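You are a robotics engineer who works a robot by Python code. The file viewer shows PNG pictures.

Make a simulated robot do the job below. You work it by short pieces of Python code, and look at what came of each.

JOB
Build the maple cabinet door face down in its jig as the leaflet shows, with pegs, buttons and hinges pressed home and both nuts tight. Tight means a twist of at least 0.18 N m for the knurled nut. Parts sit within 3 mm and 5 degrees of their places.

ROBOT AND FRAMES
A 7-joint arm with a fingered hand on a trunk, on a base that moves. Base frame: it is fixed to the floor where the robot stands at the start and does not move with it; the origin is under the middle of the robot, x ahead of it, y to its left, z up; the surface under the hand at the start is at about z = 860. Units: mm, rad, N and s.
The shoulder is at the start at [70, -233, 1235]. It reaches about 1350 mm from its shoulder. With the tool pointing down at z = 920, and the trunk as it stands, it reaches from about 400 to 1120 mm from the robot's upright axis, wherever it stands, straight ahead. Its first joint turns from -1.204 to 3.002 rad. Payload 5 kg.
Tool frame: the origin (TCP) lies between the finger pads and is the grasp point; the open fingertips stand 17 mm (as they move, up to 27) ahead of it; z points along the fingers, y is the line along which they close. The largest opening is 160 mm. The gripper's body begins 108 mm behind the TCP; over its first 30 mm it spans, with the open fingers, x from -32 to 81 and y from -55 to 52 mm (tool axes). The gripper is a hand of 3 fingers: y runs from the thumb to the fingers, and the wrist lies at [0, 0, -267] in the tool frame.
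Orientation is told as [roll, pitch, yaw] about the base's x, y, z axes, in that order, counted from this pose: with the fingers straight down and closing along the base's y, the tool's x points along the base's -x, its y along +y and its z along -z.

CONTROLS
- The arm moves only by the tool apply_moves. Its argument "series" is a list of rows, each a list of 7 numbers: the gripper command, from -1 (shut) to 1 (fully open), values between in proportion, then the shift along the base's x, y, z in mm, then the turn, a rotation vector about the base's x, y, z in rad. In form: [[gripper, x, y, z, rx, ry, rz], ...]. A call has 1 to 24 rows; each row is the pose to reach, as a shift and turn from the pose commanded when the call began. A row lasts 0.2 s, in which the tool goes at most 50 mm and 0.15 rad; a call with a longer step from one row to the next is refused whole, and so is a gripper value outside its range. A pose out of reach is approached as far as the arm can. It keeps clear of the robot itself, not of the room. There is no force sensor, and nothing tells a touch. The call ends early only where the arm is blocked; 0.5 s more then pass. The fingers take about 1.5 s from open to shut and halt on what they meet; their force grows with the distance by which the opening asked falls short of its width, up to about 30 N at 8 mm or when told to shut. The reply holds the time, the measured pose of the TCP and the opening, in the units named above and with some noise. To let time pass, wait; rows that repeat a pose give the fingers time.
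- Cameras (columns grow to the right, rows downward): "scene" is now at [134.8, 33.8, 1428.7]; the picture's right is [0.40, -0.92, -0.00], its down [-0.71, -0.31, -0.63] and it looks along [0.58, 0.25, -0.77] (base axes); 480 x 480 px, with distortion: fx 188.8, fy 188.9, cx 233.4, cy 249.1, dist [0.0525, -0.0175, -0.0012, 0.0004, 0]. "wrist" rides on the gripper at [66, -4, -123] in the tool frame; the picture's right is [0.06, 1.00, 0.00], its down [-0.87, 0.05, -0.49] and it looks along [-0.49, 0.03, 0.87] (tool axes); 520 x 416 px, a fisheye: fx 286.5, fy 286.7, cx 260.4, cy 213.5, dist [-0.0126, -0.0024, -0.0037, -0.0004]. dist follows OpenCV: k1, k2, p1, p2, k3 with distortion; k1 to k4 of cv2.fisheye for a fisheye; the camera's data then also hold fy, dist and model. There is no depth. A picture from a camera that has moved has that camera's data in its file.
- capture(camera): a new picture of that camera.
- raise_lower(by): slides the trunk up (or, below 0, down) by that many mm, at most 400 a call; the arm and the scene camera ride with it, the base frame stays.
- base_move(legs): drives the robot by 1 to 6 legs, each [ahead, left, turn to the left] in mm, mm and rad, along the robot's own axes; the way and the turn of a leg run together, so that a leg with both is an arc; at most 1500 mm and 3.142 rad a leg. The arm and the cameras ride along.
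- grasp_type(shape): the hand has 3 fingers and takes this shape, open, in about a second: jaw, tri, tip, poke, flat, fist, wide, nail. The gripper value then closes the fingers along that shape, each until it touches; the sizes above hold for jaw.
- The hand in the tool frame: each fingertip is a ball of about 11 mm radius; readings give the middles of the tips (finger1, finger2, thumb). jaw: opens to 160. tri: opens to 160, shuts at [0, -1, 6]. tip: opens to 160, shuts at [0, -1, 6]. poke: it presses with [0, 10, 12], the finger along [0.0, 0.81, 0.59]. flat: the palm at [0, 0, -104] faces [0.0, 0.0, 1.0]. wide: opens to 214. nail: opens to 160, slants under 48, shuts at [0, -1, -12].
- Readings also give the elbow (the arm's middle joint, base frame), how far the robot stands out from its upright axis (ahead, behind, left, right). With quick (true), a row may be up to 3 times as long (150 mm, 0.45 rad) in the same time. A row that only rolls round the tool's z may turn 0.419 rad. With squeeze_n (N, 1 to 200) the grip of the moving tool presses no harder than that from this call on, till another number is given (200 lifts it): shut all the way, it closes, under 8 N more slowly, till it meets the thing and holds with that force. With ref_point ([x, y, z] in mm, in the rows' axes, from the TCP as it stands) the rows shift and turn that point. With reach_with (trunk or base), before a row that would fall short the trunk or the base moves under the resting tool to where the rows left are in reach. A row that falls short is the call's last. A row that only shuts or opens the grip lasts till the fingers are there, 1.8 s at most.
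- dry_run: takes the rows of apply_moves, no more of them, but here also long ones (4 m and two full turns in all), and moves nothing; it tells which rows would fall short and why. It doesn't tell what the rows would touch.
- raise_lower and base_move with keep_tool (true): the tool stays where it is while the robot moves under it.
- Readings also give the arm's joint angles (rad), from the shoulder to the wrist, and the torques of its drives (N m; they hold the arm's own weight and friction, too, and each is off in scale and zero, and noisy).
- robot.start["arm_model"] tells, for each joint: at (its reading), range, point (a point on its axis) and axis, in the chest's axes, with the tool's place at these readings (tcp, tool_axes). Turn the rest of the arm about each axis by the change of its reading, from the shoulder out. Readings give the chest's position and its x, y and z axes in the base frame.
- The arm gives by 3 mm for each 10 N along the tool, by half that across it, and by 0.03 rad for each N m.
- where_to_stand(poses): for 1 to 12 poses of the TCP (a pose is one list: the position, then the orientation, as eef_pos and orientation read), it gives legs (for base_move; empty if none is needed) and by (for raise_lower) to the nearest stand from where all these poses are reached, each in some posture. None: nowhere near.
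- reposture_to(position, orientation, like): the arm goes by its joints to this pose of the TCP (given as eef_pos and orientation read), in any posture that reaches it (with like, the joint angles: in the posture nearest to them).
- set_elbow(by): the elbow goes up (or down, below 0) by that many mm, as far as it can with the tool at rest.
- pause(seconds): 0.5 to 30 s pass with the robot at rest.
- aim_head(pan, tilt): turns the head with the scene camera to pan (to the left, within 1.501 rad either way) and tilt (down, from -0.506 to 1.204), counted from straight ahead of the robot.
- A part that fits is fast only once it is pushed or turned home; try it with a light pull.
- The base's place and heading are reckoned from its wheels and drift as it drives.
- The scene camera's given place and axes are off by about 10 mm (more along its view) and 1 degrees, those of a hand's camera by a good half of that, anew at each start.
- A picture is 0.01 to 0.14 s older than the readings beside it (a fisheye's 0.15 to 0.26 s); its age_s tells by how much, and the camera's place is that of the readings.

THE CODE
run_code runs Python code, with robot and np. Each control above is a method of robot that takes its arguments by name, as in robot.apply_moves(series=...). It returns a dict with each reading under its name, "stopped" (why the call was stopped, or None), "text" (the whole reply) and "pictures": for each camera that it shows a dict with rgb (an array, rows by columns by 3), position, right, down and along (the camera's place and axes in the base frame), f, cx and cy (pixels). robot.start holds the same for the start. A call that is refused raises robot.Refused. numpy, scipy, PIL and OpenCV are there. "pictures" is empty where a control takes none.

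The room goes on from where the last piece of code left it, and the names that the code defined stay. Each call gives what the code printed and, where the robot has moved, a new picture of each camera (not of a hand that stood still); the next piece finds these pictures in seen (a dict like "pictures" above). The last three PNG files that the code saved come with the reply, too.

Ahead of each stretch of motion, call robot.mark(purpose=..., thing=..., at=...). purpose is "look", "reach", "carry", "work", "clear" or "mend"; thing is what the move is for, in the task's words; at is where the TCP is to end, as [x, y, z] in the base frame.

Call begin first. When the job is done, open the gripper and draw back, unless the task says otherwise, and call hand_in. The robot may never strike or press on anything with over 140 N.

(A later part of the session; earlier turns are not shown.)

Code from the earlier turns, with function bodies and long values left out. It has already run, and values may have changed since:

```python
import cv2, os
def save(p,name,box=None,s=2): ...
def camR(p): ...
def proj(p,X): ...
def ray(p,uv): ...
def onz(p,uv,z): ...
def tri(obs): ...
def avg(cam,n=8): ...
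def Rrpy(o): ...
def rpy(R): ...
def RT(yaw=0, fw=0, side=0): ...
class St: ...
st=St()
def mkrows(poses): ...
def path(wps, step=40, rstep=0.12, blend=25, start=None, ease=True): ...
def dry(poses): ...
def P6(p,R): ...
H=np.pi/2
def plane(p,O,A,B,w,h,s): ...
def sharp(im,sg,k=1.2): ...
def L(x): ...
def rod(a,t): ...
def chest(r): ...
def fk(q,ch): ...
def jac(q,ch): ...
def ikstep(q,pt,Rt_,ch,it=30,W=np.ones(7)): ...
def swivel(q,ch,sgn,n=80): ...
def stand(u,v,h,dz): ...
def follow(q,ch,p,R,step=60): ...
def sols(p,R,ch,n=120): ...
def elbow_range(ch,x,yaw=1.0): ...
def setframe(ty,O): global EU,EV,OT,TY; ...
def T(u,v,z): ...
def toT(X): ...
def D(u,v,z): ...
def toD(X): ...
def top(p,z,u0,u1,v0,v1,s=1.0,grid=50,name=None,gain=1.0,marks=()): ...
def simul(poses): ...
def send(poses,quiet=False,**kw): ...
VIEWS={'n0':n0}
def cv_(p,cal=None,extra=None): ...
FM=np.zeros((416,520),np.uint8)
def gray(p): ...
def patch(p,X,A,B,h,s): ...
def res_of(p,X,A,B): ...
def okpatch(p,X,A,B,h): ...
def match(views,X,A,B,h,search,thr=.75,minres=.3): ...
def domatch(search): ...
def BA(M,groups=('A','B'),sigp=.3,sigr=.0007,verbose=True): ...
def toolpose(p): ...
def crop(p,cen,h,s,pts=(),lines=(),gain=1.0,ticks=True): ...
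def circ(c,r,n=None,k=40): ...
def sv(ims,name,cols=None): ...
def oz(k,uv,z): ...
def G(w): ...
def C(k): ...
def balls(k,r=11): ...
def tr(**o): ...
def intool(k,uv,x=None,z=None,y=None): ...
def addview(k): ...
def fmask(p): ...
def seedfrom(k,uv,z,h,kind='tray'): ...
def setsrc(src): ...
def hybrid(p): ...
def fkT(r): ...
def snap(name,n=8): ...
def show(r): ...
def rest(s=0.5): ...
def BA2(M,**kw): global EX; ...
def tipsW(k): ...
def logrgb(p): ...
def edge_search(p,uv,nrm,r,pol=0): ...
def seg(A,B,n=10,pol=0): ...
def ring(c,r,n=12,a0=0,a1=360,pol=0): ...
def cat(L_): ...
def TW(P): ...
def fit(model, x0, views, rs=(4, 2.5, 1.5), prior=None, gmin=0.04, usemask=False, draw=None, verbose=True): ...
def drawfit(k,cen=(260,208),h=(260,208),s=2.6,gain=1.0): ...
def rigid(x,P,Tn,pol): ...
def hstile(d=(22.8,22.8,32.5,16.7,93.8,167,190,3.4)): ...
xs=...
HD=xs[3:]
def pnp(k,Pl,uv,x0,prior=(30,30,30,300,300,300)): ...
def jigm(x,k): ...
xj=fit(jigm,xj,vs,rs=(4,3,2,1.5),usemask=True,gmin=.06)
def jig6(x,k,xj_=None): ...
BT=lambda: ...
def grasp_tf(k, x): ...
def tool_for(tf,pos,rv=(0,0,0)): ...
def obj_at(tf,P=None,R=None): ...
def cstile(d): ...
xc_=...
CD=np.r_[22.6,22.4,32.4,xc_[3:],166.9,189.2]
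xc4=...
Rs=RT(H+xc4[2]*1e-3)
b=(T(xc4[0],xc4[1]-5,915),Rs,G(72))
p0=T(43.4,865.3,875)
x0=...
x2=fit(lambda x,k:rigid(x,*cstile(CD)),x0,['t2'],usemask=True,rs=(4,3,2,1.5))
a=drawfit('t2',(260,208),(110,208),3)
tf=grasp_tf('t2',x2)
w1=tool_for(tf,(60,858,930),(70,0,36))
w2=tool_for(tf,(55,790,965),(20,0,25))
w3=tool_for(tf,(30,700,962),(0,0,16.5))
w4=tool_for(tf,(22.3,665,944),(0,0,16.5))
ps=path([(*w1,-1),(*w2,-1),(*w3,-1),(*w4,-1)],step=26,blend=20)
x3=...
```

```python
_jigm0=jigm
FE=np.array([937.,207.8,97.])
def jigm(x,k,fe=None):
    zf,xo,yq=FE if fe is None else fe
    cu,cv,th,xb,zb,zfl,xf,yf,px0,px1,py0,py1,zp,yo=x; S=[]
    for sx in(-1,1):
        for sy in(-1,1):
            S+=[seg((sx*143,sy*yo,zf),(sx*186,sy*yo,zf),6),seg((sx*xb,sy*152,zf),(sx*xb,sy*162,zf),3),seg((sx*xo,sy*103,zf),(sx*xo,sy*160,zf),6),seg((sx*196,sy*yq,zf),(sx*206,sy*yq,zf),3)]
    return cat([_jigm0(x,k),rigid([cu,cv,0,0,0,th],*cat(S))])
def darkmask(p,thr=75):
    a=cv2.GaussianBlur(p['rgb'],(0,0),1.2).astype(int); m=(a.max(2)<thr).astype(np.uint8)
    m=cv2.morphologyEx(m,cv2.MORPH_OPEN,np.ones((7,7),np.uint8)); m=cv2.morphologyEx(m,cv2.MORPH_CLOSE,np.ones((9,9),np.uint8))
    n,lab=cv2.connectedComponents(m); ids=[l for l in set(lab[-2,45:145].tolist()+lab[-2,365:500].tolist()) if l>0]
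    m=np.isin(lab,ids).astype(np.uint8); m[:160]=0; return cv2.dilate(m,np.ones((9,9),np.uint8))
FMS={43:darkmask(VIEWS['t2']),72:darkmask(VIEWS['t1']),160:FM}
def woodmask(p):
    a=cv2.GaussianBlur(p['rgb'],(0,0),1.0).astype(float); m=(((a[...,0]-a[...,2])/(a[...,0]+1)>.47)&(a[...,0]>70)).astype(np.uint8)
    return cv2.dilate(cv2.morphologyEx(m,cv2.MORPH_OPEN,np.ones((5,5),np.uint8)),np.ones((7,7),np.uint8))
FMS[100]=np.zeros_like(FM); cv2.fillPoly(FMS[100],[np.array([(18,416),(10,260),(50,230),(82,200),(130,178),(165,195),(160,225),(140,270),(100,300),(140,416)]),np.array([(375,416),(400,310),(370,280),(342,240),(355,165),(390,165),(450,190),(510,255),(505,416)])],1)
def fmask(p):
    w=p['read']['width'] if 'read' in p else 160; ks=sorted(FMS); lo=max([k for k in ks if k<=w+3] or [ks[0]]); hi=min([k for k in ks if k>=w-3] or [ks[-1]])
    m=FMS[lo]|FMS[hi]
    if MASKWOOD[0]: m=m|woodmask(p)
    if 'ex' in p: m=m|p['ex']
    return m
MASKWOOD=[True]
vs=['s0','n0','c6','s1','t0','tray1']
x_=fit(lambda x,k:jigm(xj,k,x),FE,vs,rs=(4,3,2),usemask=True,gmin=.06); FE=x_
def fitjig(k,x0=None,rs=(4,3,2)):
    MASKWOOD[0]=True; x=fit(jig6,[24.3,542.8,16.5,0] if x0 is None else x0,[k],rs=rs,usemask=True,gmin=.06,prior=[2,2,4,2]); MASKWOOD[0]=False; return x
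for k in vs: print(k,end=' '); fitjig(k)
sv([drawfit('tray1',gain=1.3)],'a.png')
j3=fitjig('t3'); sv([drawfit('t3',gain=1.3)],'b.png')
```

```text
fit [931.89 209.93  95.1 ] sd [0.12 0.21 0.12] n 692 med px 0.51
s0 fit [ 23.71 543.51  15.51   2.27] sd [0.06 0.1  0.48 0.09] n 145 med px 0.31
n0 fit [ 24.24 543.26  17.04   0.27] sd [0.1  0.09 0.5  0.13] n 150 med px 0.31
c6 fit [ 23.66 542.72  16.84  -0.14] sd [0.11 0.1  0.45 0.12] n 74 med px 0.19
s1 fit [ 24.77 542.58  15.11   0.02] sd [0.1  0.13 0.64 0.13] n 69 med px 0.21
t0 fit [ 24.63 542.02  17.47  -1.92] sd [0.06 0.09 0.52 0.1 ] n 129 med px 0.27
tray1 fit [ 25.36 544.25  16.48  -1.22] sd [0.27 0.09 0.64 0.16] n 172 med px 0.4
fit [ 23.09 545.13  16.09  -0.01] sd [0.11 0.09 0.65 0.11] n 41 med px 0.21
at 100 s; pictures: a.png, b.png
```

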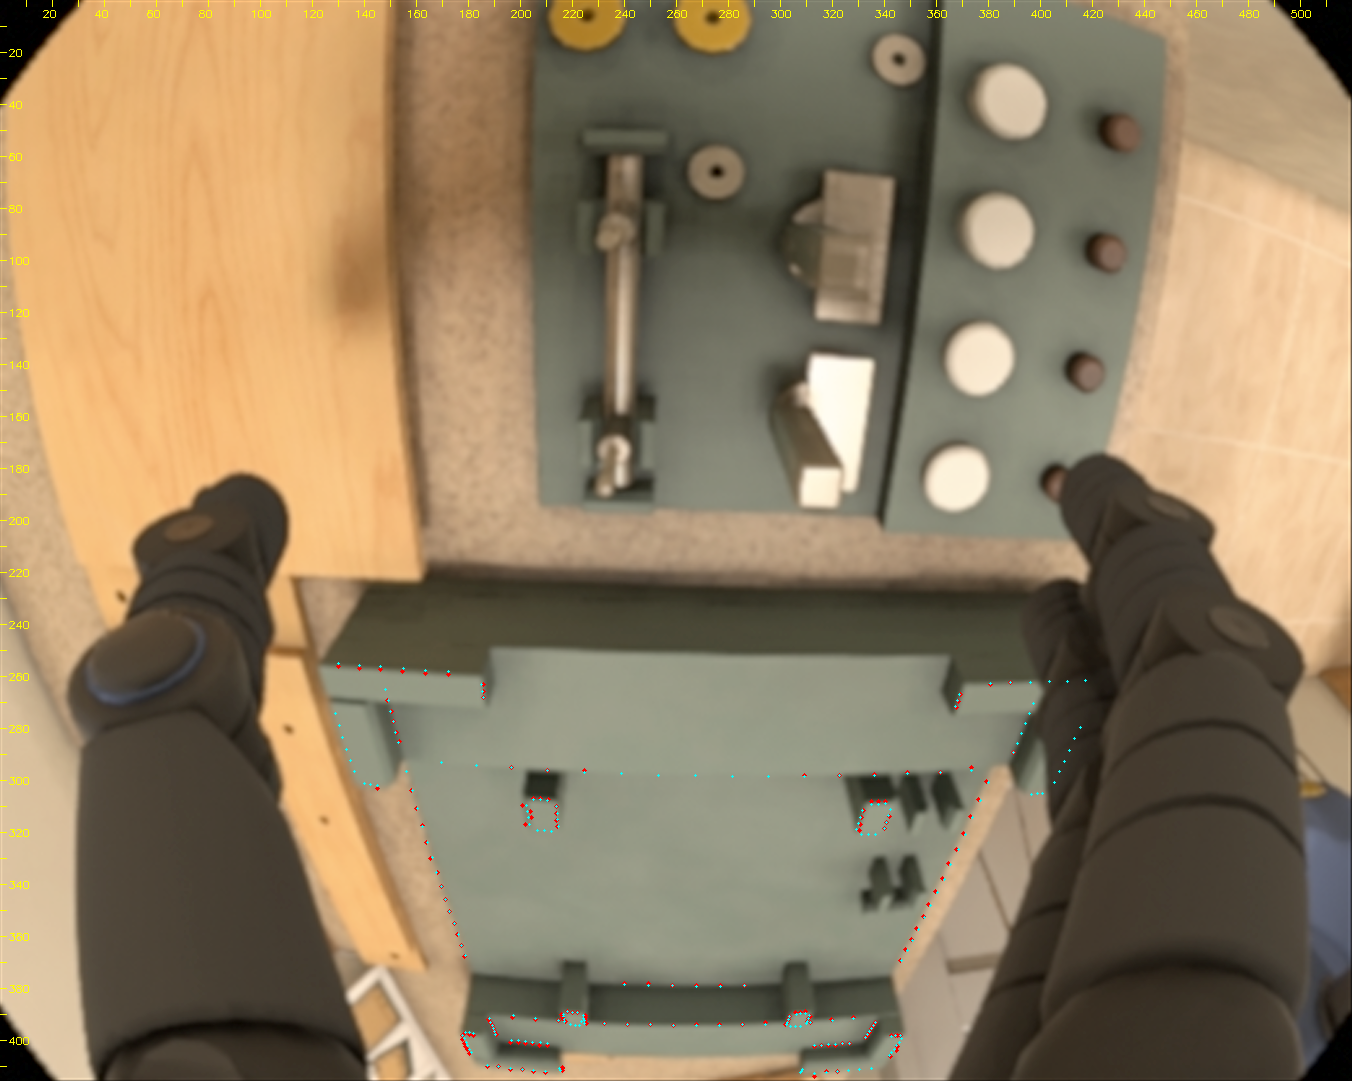

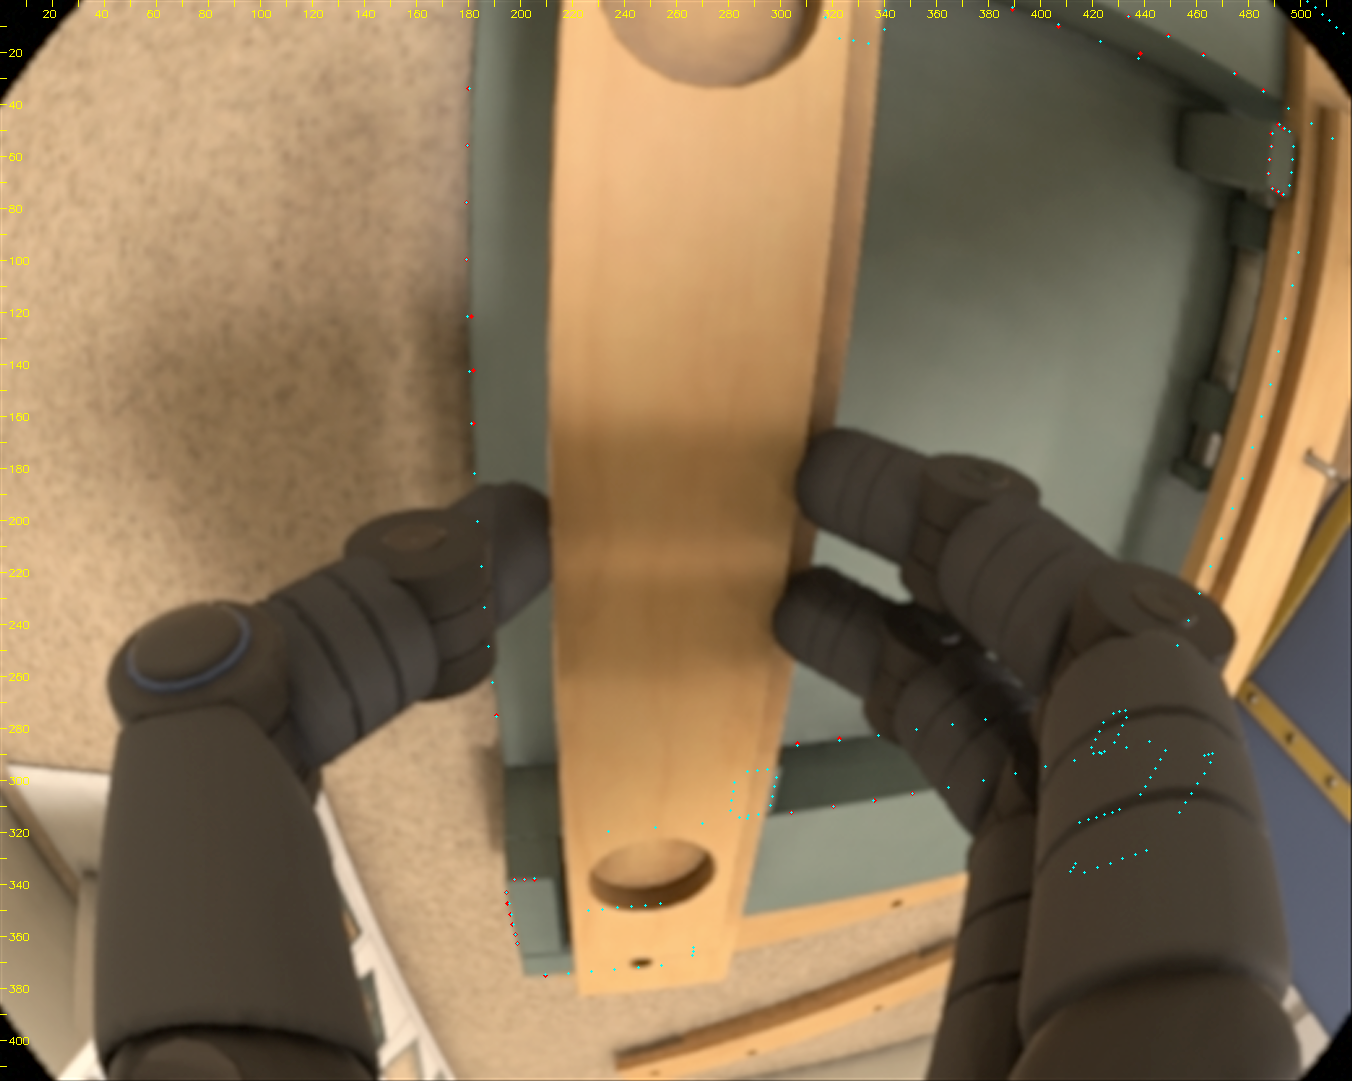

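```python
tf=grasp_tf('t3',x3)
ps=[(*tool_for(tf,(21.3,667.2,z),(0,0,16.3)),-1) for z in (941,934,928,922,917)]
send(ps); rest(); snap('t4')
x4_=fit(lambda x,k:rigid(x,*cstile(CD)),obj_at(tf),['t4'],usemask=True,rs=(4,3,2,1.5))
j4=fitjig('t4',j3); sv([drawfit('t4',gain=1.3)],'b.png')
```

```text
t 101.0 cmd [ 21.69 668.21 938.42] read-cmd [-0.7 -0.9  0.9] fk-cmd [-0.  -6.   4.2] rot [-3. -2. -1.] w 42.6 elb 206.0 q [ 2.22  0.07 -2.15  1.51 -1.23  0.81 -0.69] tq [53.19, 7.27, 14.37, -11.06, 0.14, -0.38, 0.17]
t4 cam-cmd [-1.32 -1.84  1.69] read-cmd [-0.74 -0.92  0.88] fk-cmd [ 0.26 -5.13  4.74] tips [[15.2, 31.8, 5.9], [-14.8, 31.9, 6.4], [-0.4, -31.6, 3.8]] w 42.6
fit [ 21.56 666.97 917.05   6.35 -22.27  16.02] sd [0.07 0.07 0.14 3.03 0.96 0.43] n 109 med px 0.22
fit [ 23.51 544.87  17.41  -0.63] sd [0.1  0.1  0.87 0.1 ] n 56 med px 0.41
at 101 s; pictures: scene, wrist, b.png
```

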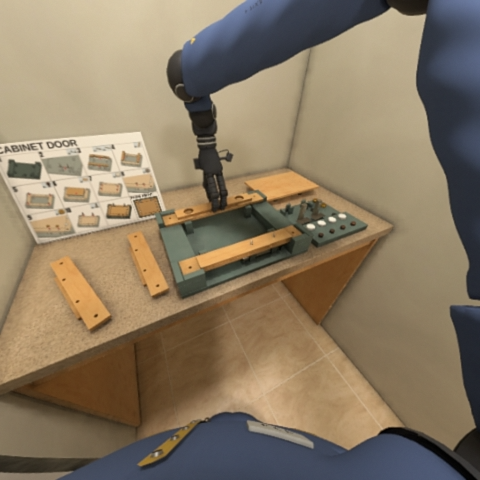

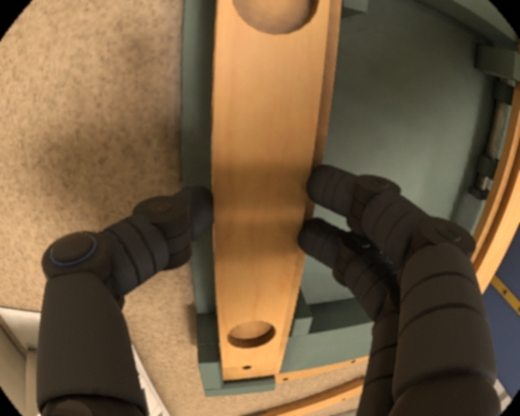

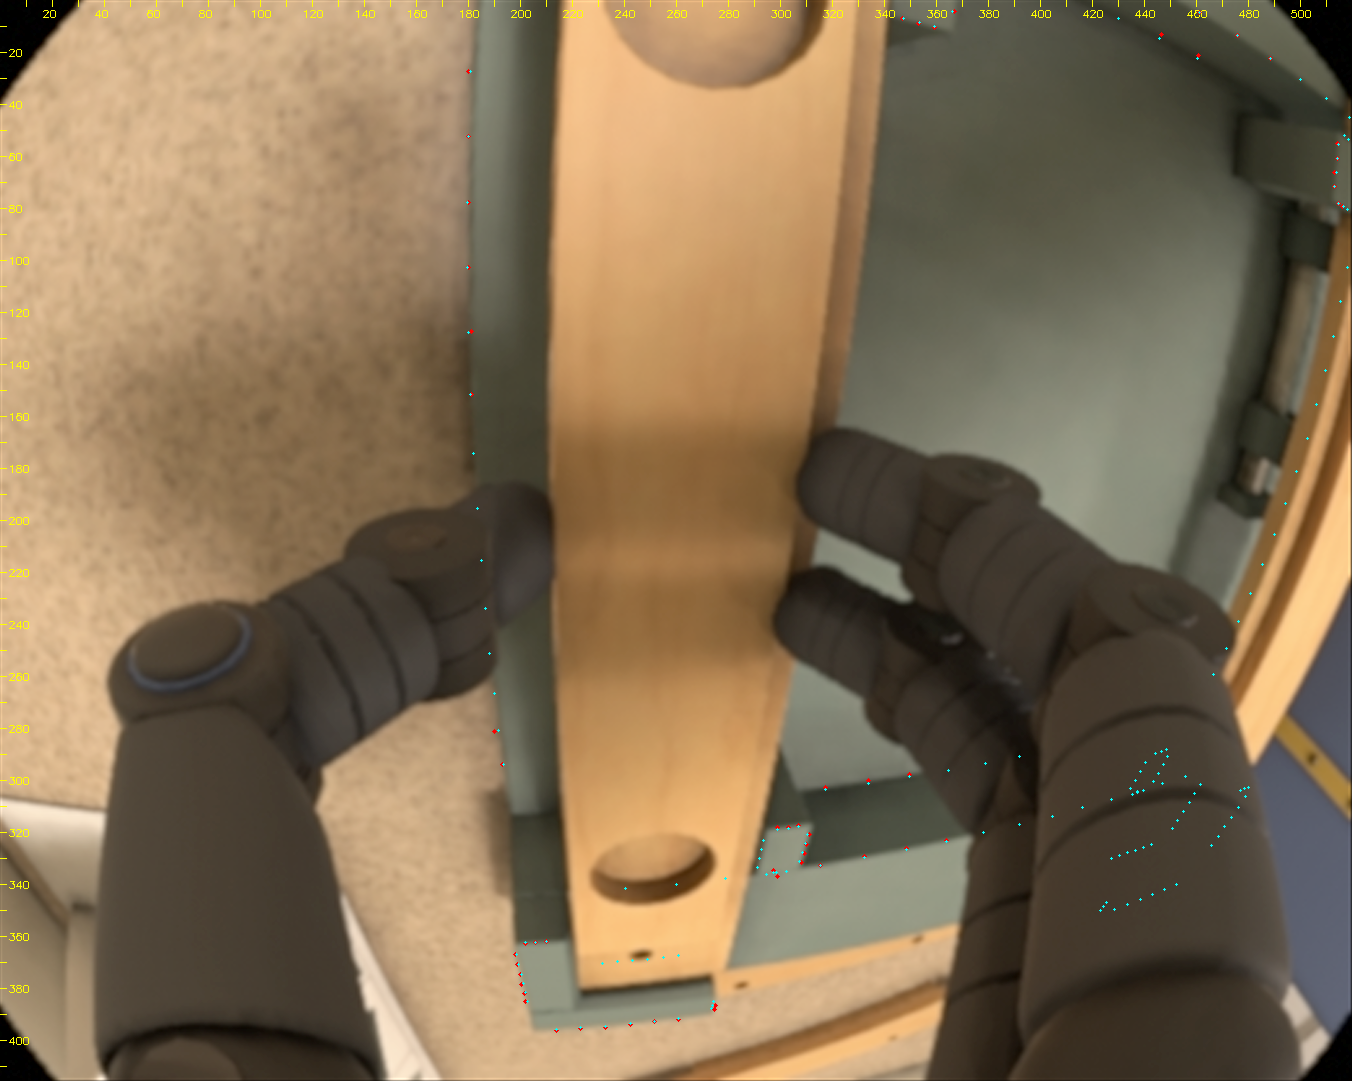

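```python
ps=[(*tool_for(tf,(21.0,667.3,z),(0,0,16.5)),-1) for z in (914,911.3)]
send(ps); snap('t5')
x5_=fit(lambda x,k:rigid(x,*cstile(CD)),obj_at(tf),['t5'],usemask=True,rs=(4,3,2,1.5))
j5_=fitjig('t5',j4)
sv([crop(avg('scene'),(220,212),(70,30),9,gain=1.3)],'a.png')
```

```text
t 102.0 cmd [ 21.39 668.31 932.72] read-cmd [ 0.8 -0.2  2.7] fk-cmd [ 0.  -5.9  5. ] rot [-2.  3. -0.] w 42.8 elb 208.0 q [ 2.21  0.07 -2.15  1.51 -1.22  0.8  -0.69] tq [49.78, 5.67, 13.35, -9.07, -0.14, -0.05, 0.19]
t5 cam-cmd [ 0.2  -1.47  1.26] read-cmd [ 0.81 -0.19  2.68] fk-cmd [ 0.   -5.9   5.01] tips [[15.2, 31.8, 5.9], [-14.8, 31.9, 6.4], [-0.4, -31.6, 3.8]] w 42.8
fit [ 21.12 667.19 911.21   3.05  -9.09  16.73] sd [0.07 0.07 0.15 3.29 1.04 0.45] n 108 med px 0.22
fit [ 23.15 545.16  18.34  -4.25] sd [0.1  0.1  0.89 0.11] n 55 med px 0.41
at 102 s; pictures: scene, wrist, a.png
```

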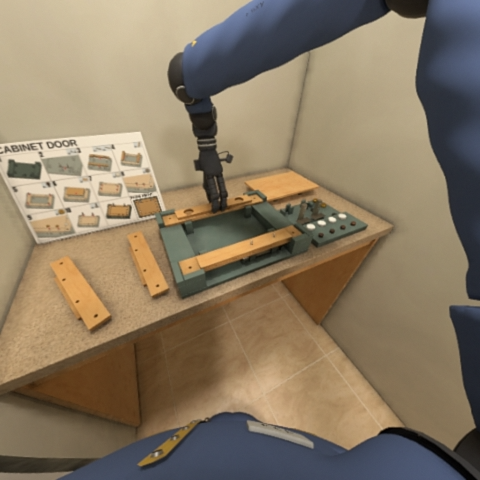

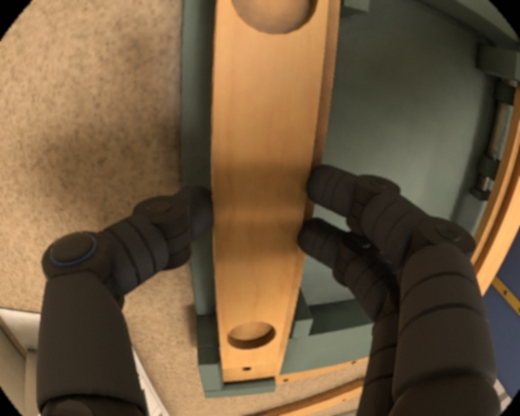

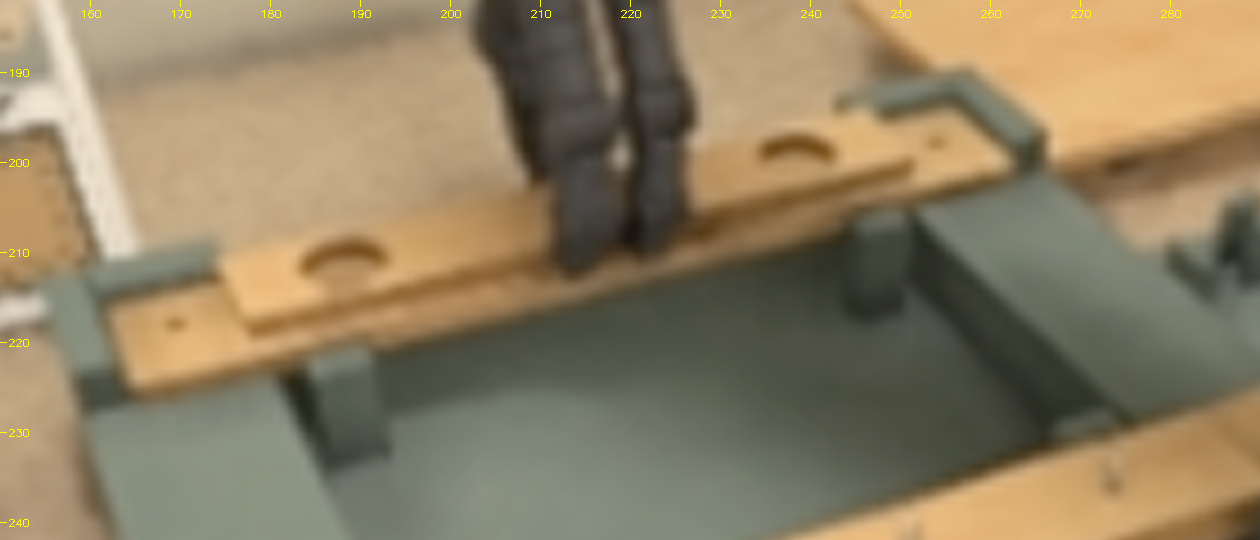

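```python
robot.mark(purpose='clear',thing='hinge stile',at=L(st.p+[0,0,60]))
p1=st.p+[0,0,2]
send([(st.p,st.R,G(56)),(p1,st.R,G(72)),(p1,st.R,G(72))],squeeze_n=200); rest(); snap('t6')
x6_=fit(lambda x,k:rigid(x,*cstile(CD)),[21.1,667,913,0,0,16.7],['t6'],usemask=True,rs=(4,3,2,1.5))
j6_=fitjig('t6',j4); sv([drawfit('t6',gain=1.3)],'b.png')
sv([crop(avg('scene'),(220,212),(70,30),9,gain=1.3)],'a.png')
```

```text
t 103.7 cmd [ 21.39 668.31 934.72] read-cmd [ 0.7 -0.   0.6] fk-cmd [-0.  -5.6  4. ] rot [ 0.  0. -0.] w 70.8 elb 205.0 q [ 2.22  0.07 -2.15  1.51 -1.22  0.8  -0.69] tq [51.61, 6.95, 13.99, -8.88, -0.47, 0.51, 0.13]
t6 cam-cmd [-1.31 -1.55  0.2 ] read-cmd [0.68 0.07 0.58] fk-cmd [-0.03 -5.65  4.  ] tips [[14.7, 46.0, 6.0], [-15.0, 46.7, 5.4], [-0.2, -47.1, 4.7]] w 70.9
fit [ 21.05 667.05 912.99  -4.59   2.47  16.55] sd [0.07 0.06 0.12 2.97 0.92 0.37] n 125 med px 0.2
fit [ 23.6  544.95  17.73   0.32] sd [0.24 0.08 0.93 0.16] n 56 med px 0.47
at 104 s; pictures: scene, wrist, b.png, a.png
```

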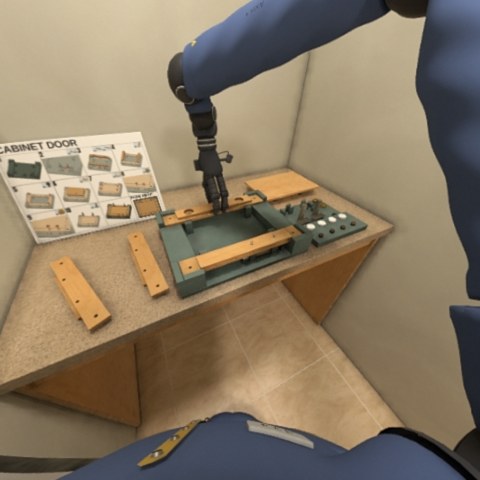

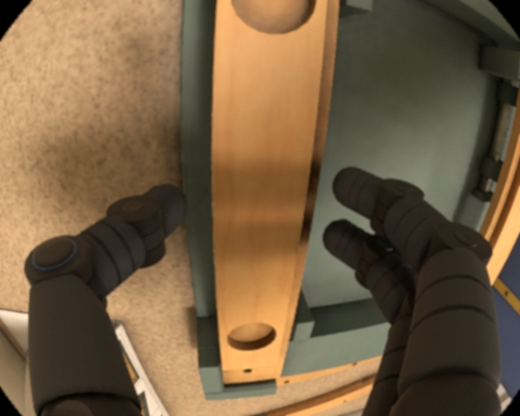

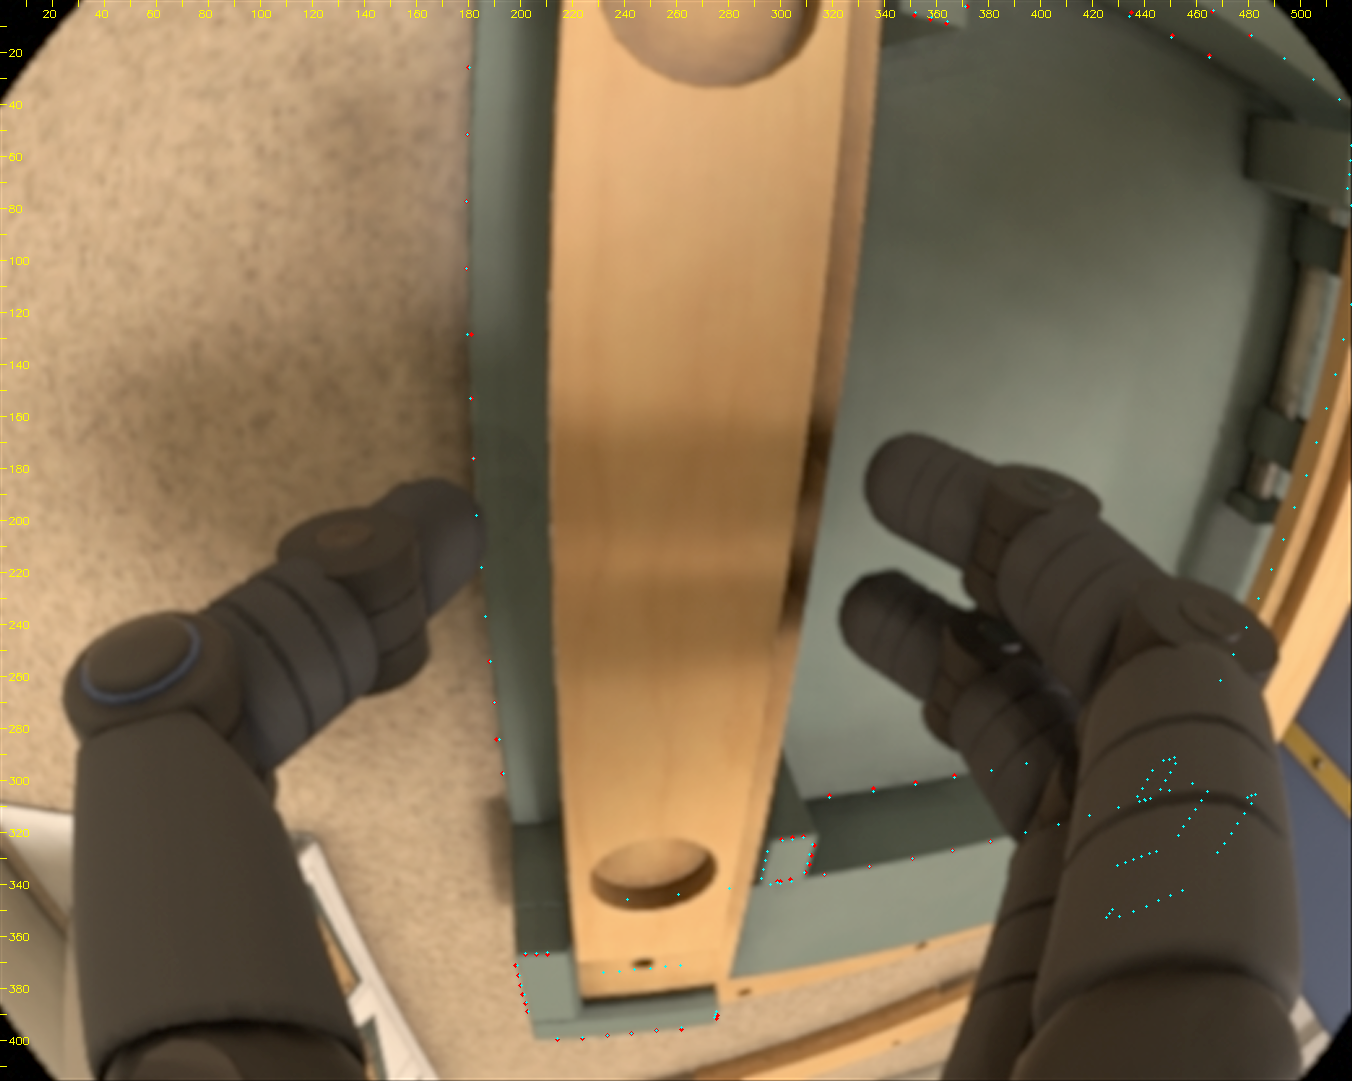

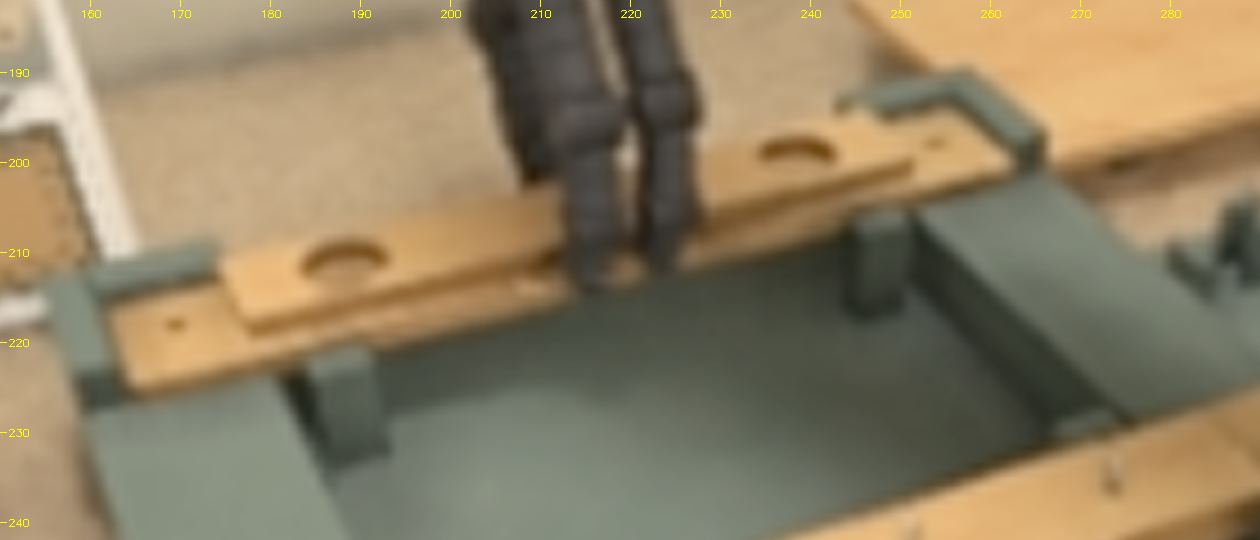

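```python
Rr=RT(0.147)
ps=path([(st.p+[0,0,45],st.R,G(76)),(T(-200,580,1010),RT(0.45),G(120)),(T(-275,548,965),Rr,G(132))],step=40,blend=25); print(simul(ps))
send(ps[:2],quiet=True); robot.mark(purpose='reach',thing='right rail',at=L(T(-283,548,876)))
send(ps[2:]); rest(); snap('r0')
sv([crop(C('r0'),(260,208),(260,208),2.6,gain=1.1)],'b.png')
top(C('r0'),878.3,-480,-150,390,720,3.6,grid=10,name='a.png');
```

```text
(array([ 2.14, -0.09, -1.63,  1.77, -1.34,  0.53,  1.34]), np.float64(210.6153104296414), np.float64(0.001435976186809688))
t 108.8 cmd [-275.  548.  965.] read-cmd [-0.  -1.1 -0.6] fk-cmd [ 1.  -5.2  3.8] rot [2. 4. 4.] w 130.8 elb 108.0 q [ 2.24 -0.09 -1.73  1.8  -1.18  0.59  1.38] tq [40.31, 14.92, 16.31, -7.96, 0.04, 0.16, 0.16]
r0 cam-cmd [ 0.72 -2.17 -1.46] read-cmd [ 0.09 -0.99 -0.6 ] fk-cmd [ 0.96 -5.16  3.81] tips [[15.3, 75.8, 7.3], [-14.6, 75.8, 6.8], [0.0, -77.7, 5.0]] w 130.8
at 109 s; pictures: scene, wrist, b.png, a.png
```

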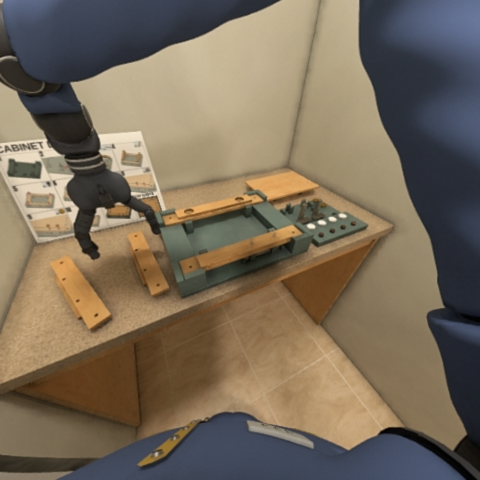

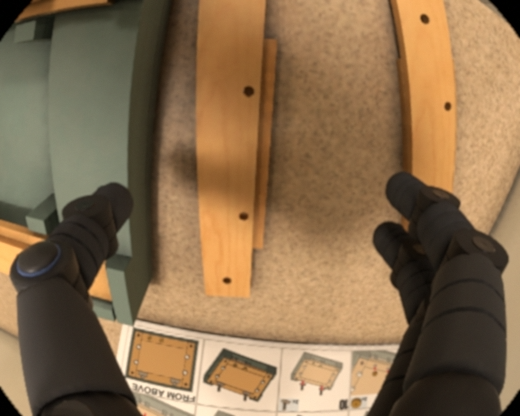

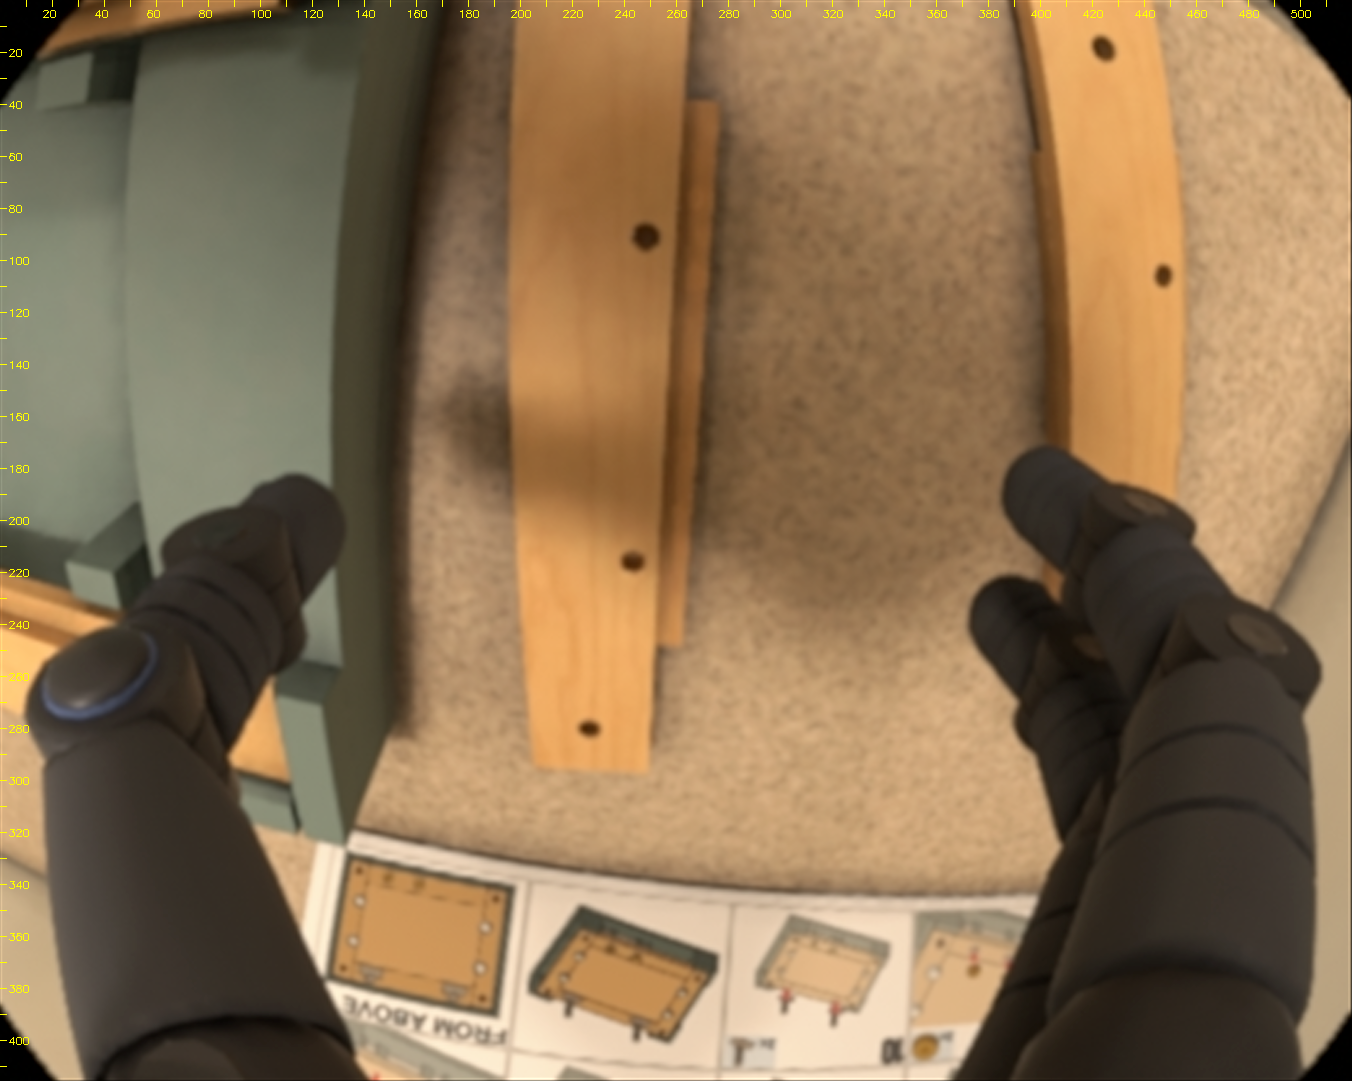

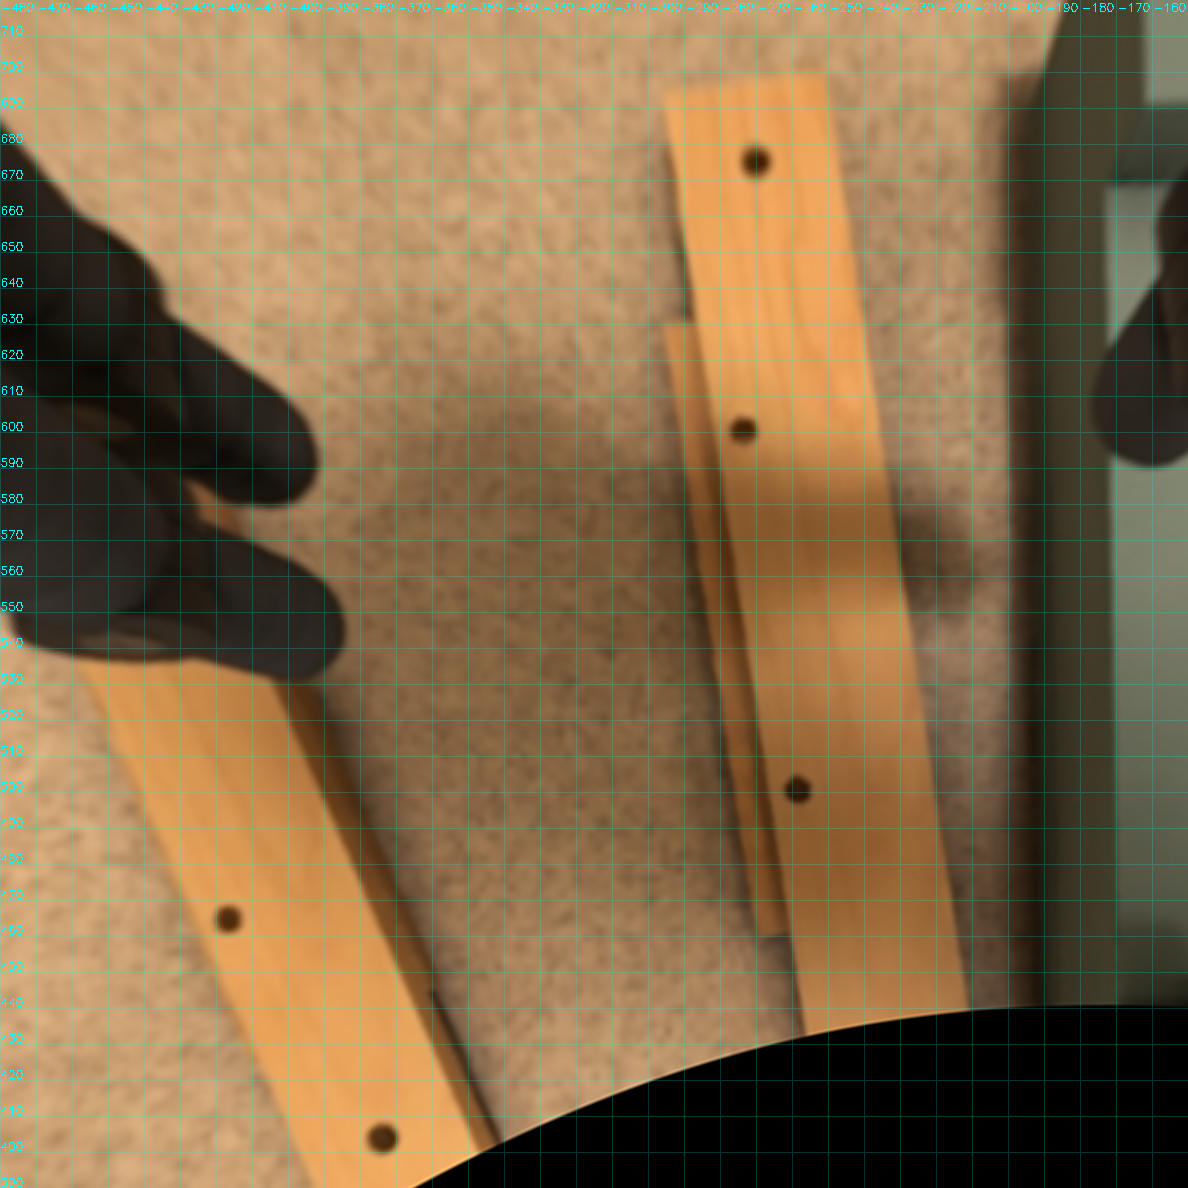

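```python
def rail(d):
    xo,xl,xb_,yb,yp,ye,yl,rb,rp=d
    return cat([seg((xo,-140,20),(xo,140,20),30),seg((-xo,-140,20),(-xo,140,20),30),seg((-xl,-85,10),(-xl,85,10),20),ring((-xb_,yb,20),rb,10),ring((-xb_,-yb,20),rb,10),ring((0,yp,20),rp,10),ring((0,-yp,20),rp,10),seg((-20,ye,20),(20,ye,20),8),seg((-20,-ye,20),(20,-ye,20),8),seg((-31,yl,10),(-25,yl,10),2),seg((-31,-yl,10),(-25,-yl,10),2)])
MASKWOOD[0]=False
xr=fit(lambda x,k:rigid([x[0],x[1],858.3,0,0,x[2]],*rail(x[3:])),[-252,553,148,22.5,32.5,14.5,50.5,123,145.3,89.5,3.7,4],['r0'],usemask=True,rs=(3,2,1.5),prior=[5,5,20,1,1,1,1,1,1,1,1,1])
RD=xr[3:]; sv([drawfit('r0')],'a.png')
xl=fit(lambda x,k:rigid([x[0],x[1],858.3,0,0,x[2]],*rail(RD)),[-432,517,410],['r0'],usemask=True,rs=(5,3,2,1.5)); sv([drawfit('r0')],'b.png')
th=xr[2]*1e-3; Rr=RT(th); ex=np.array([np.cos(th),np.sin(th)])
c=xr[:2]+ex*(22.5+14-61.5); print(c)
```

```text
fit [-251.31  552.63  151.19   22.73   32.77   14.73   50.46  123.75  146.49   90.3     3.52    3.72] sd [0.04 0.08 0.46 0.04 0.08 0.09 0.09 0.19 0.2  0.16 0.06 0.11] n 116 med px 0.14
fit [-430.04  515.16  414.73] sd [0.21 0.27 3.18] n 26 med px 0.42
[-276.03  548.87]
at 109 s; pictures: a.png, b.png
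```

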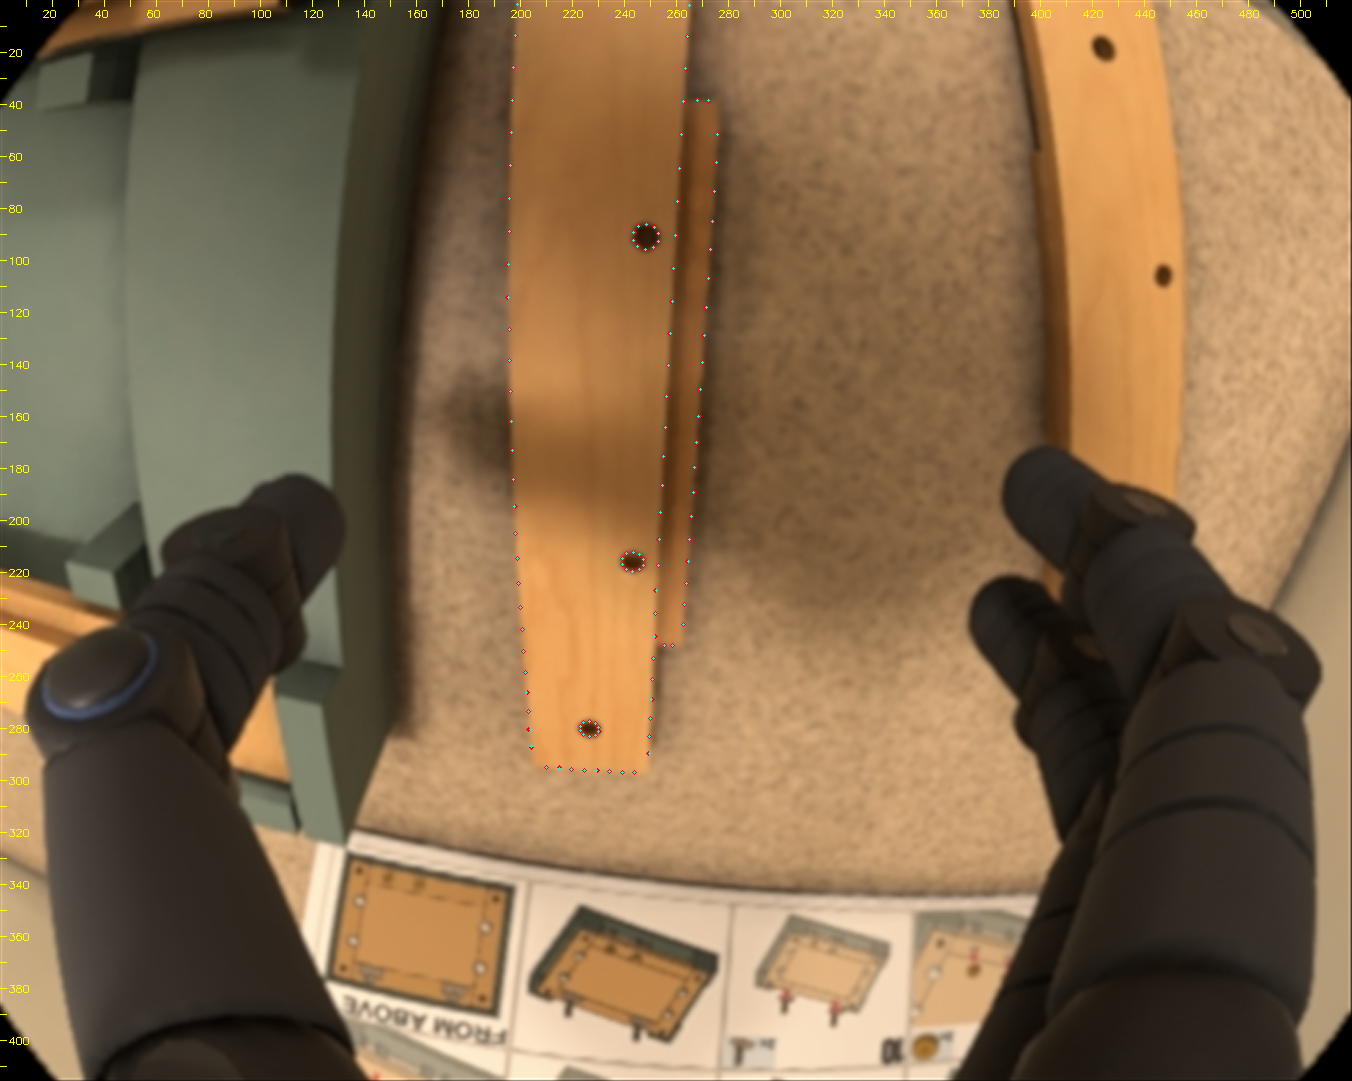

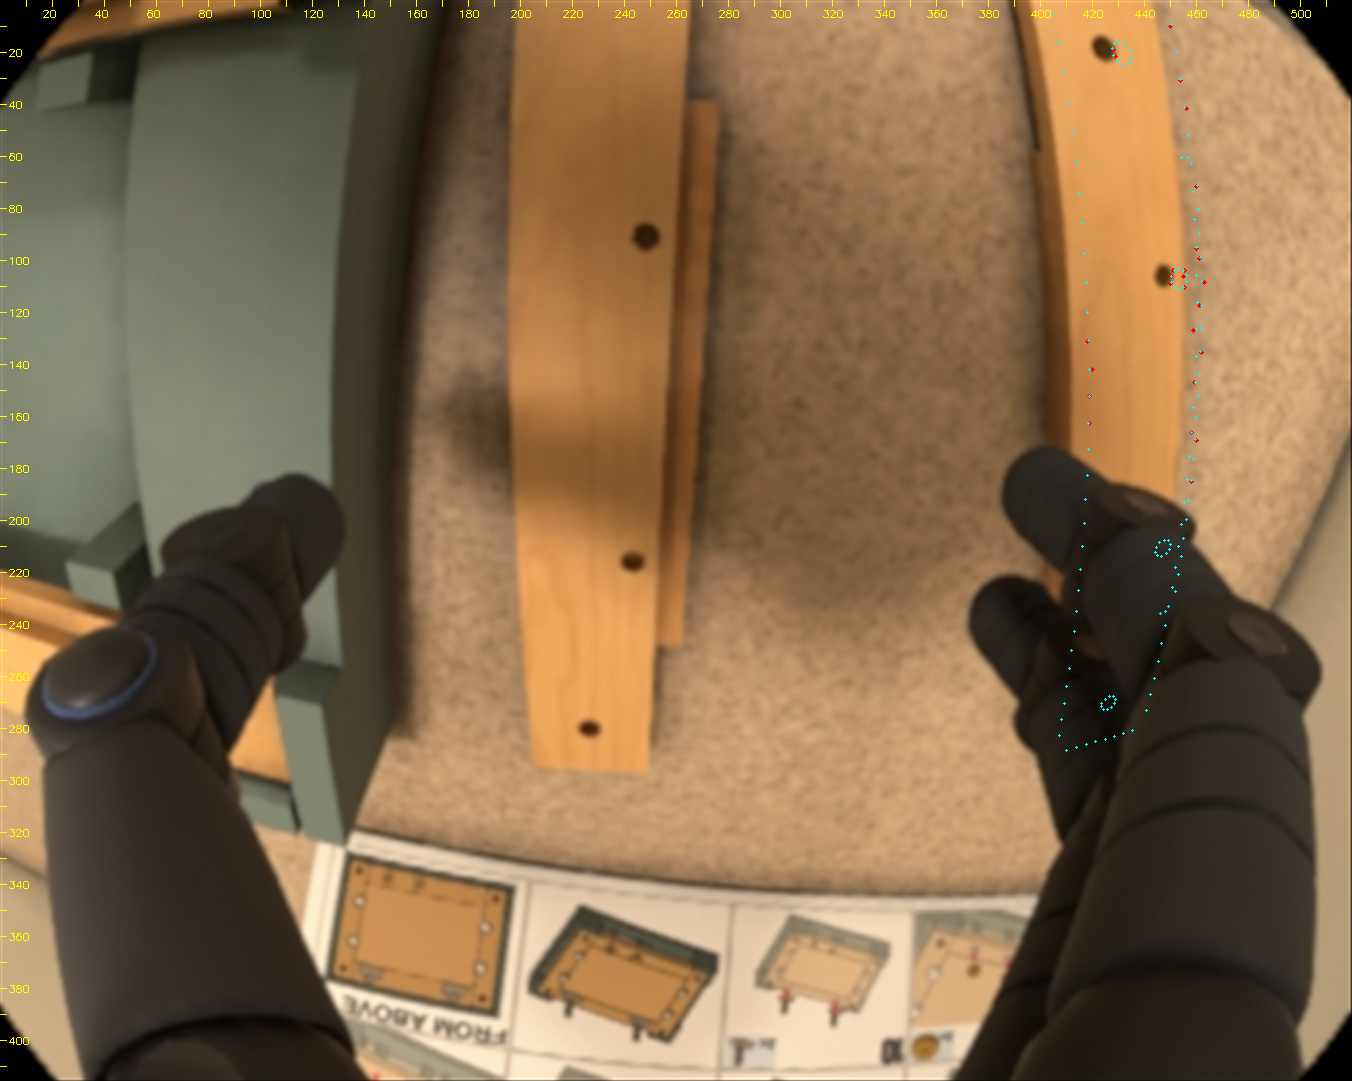

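```python
RD=RD*np.r_[[.993]*7,1,1]
p0=T(c[0],c[1]-.5,877.5)
send([(T(c[0],c[1],z),Rr,G(99)) for z in (958,948,935,918,900,887,880)]+[(p0,Rr,G(99))]); print(st.last['fingertips'])
send([(p0,Rr,-1)]*4,squeeze_n=22); print(st.last['fingertips'])
robot.mark(purpose='carry',thing='right rail',at=L(T(190,546,934)))
send([(p0+D(0,0,z),Rr,-1) for z in (4,11,20,32,45)]); rest(); snap('r1')
sv([crop(C('r1'),(260,208),(260,208),2.6)],'c.png')
```

```text
t 111.1 cmd [-276.03  548.37  877.5 ] read-cmd [ 0.5 -1.8  1. ] fk-cmd [ 1.  -4.4  3.8] rot [-1.  5. -0.] w 97.5 elb 107.0 q [ 2.14 -0.12 -1.79  1.83 -1.13  0.46  1.42] tq [40.66, 13.04, 16.43, -5.96, 0.05, 0.19, 0.23]
[[14.9, 60.4, 6.0], [-15.4, 60.2, 7.1], [-0.8, -60.8, 4.8]]
t 116.1 cmd [-276.03  548.37  877.5 ] read-cmd [ 0.3 -1.9  1.3] fk-cmd [ 0.5 -4.5  4.2] rot [ 1.  5. -0.] w 48.0 elb 105.0 q [ 2.14 -0.12 -1.79  1.83 -1.13  0.46  1.42] tq [40.68, 12.44, 16.2, -5.7, 0.13, 0.19, 0.23]
[[15.7, 15.3, 5.4], [-15.2, 14.1, 6.5], [0.5, -56.5, 5.5]]
t 117.5 cmd [-276.03  548.37  922.5 ] read-cmd [0.1 1.2 2.2] fk-cmd [ 0.2 -4.2  4. ] rot [ 1.  5. -0.] w 42.8 elb 108.0 q [ 2.19 -0.1  -1.76  1.81 -1.16  0.53  1.4 ] tq [41.79, 13.75, 16.77, -7.96, 0.0, 0.25, 0.21]
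r1 cam-cmd [-1.32 -1.53  0.53] read-cmd [-0.06  1.29  1.8 ] fk-cmd [ 0.58 -4.23  3.12] tips [[15.6, 11.9, 6.5], [-15.6, 12.6, 6.3], [-0.1, -52.2, 6.3]] w 42.8
at 118 s; pictures: scene, wrist, c.png
```

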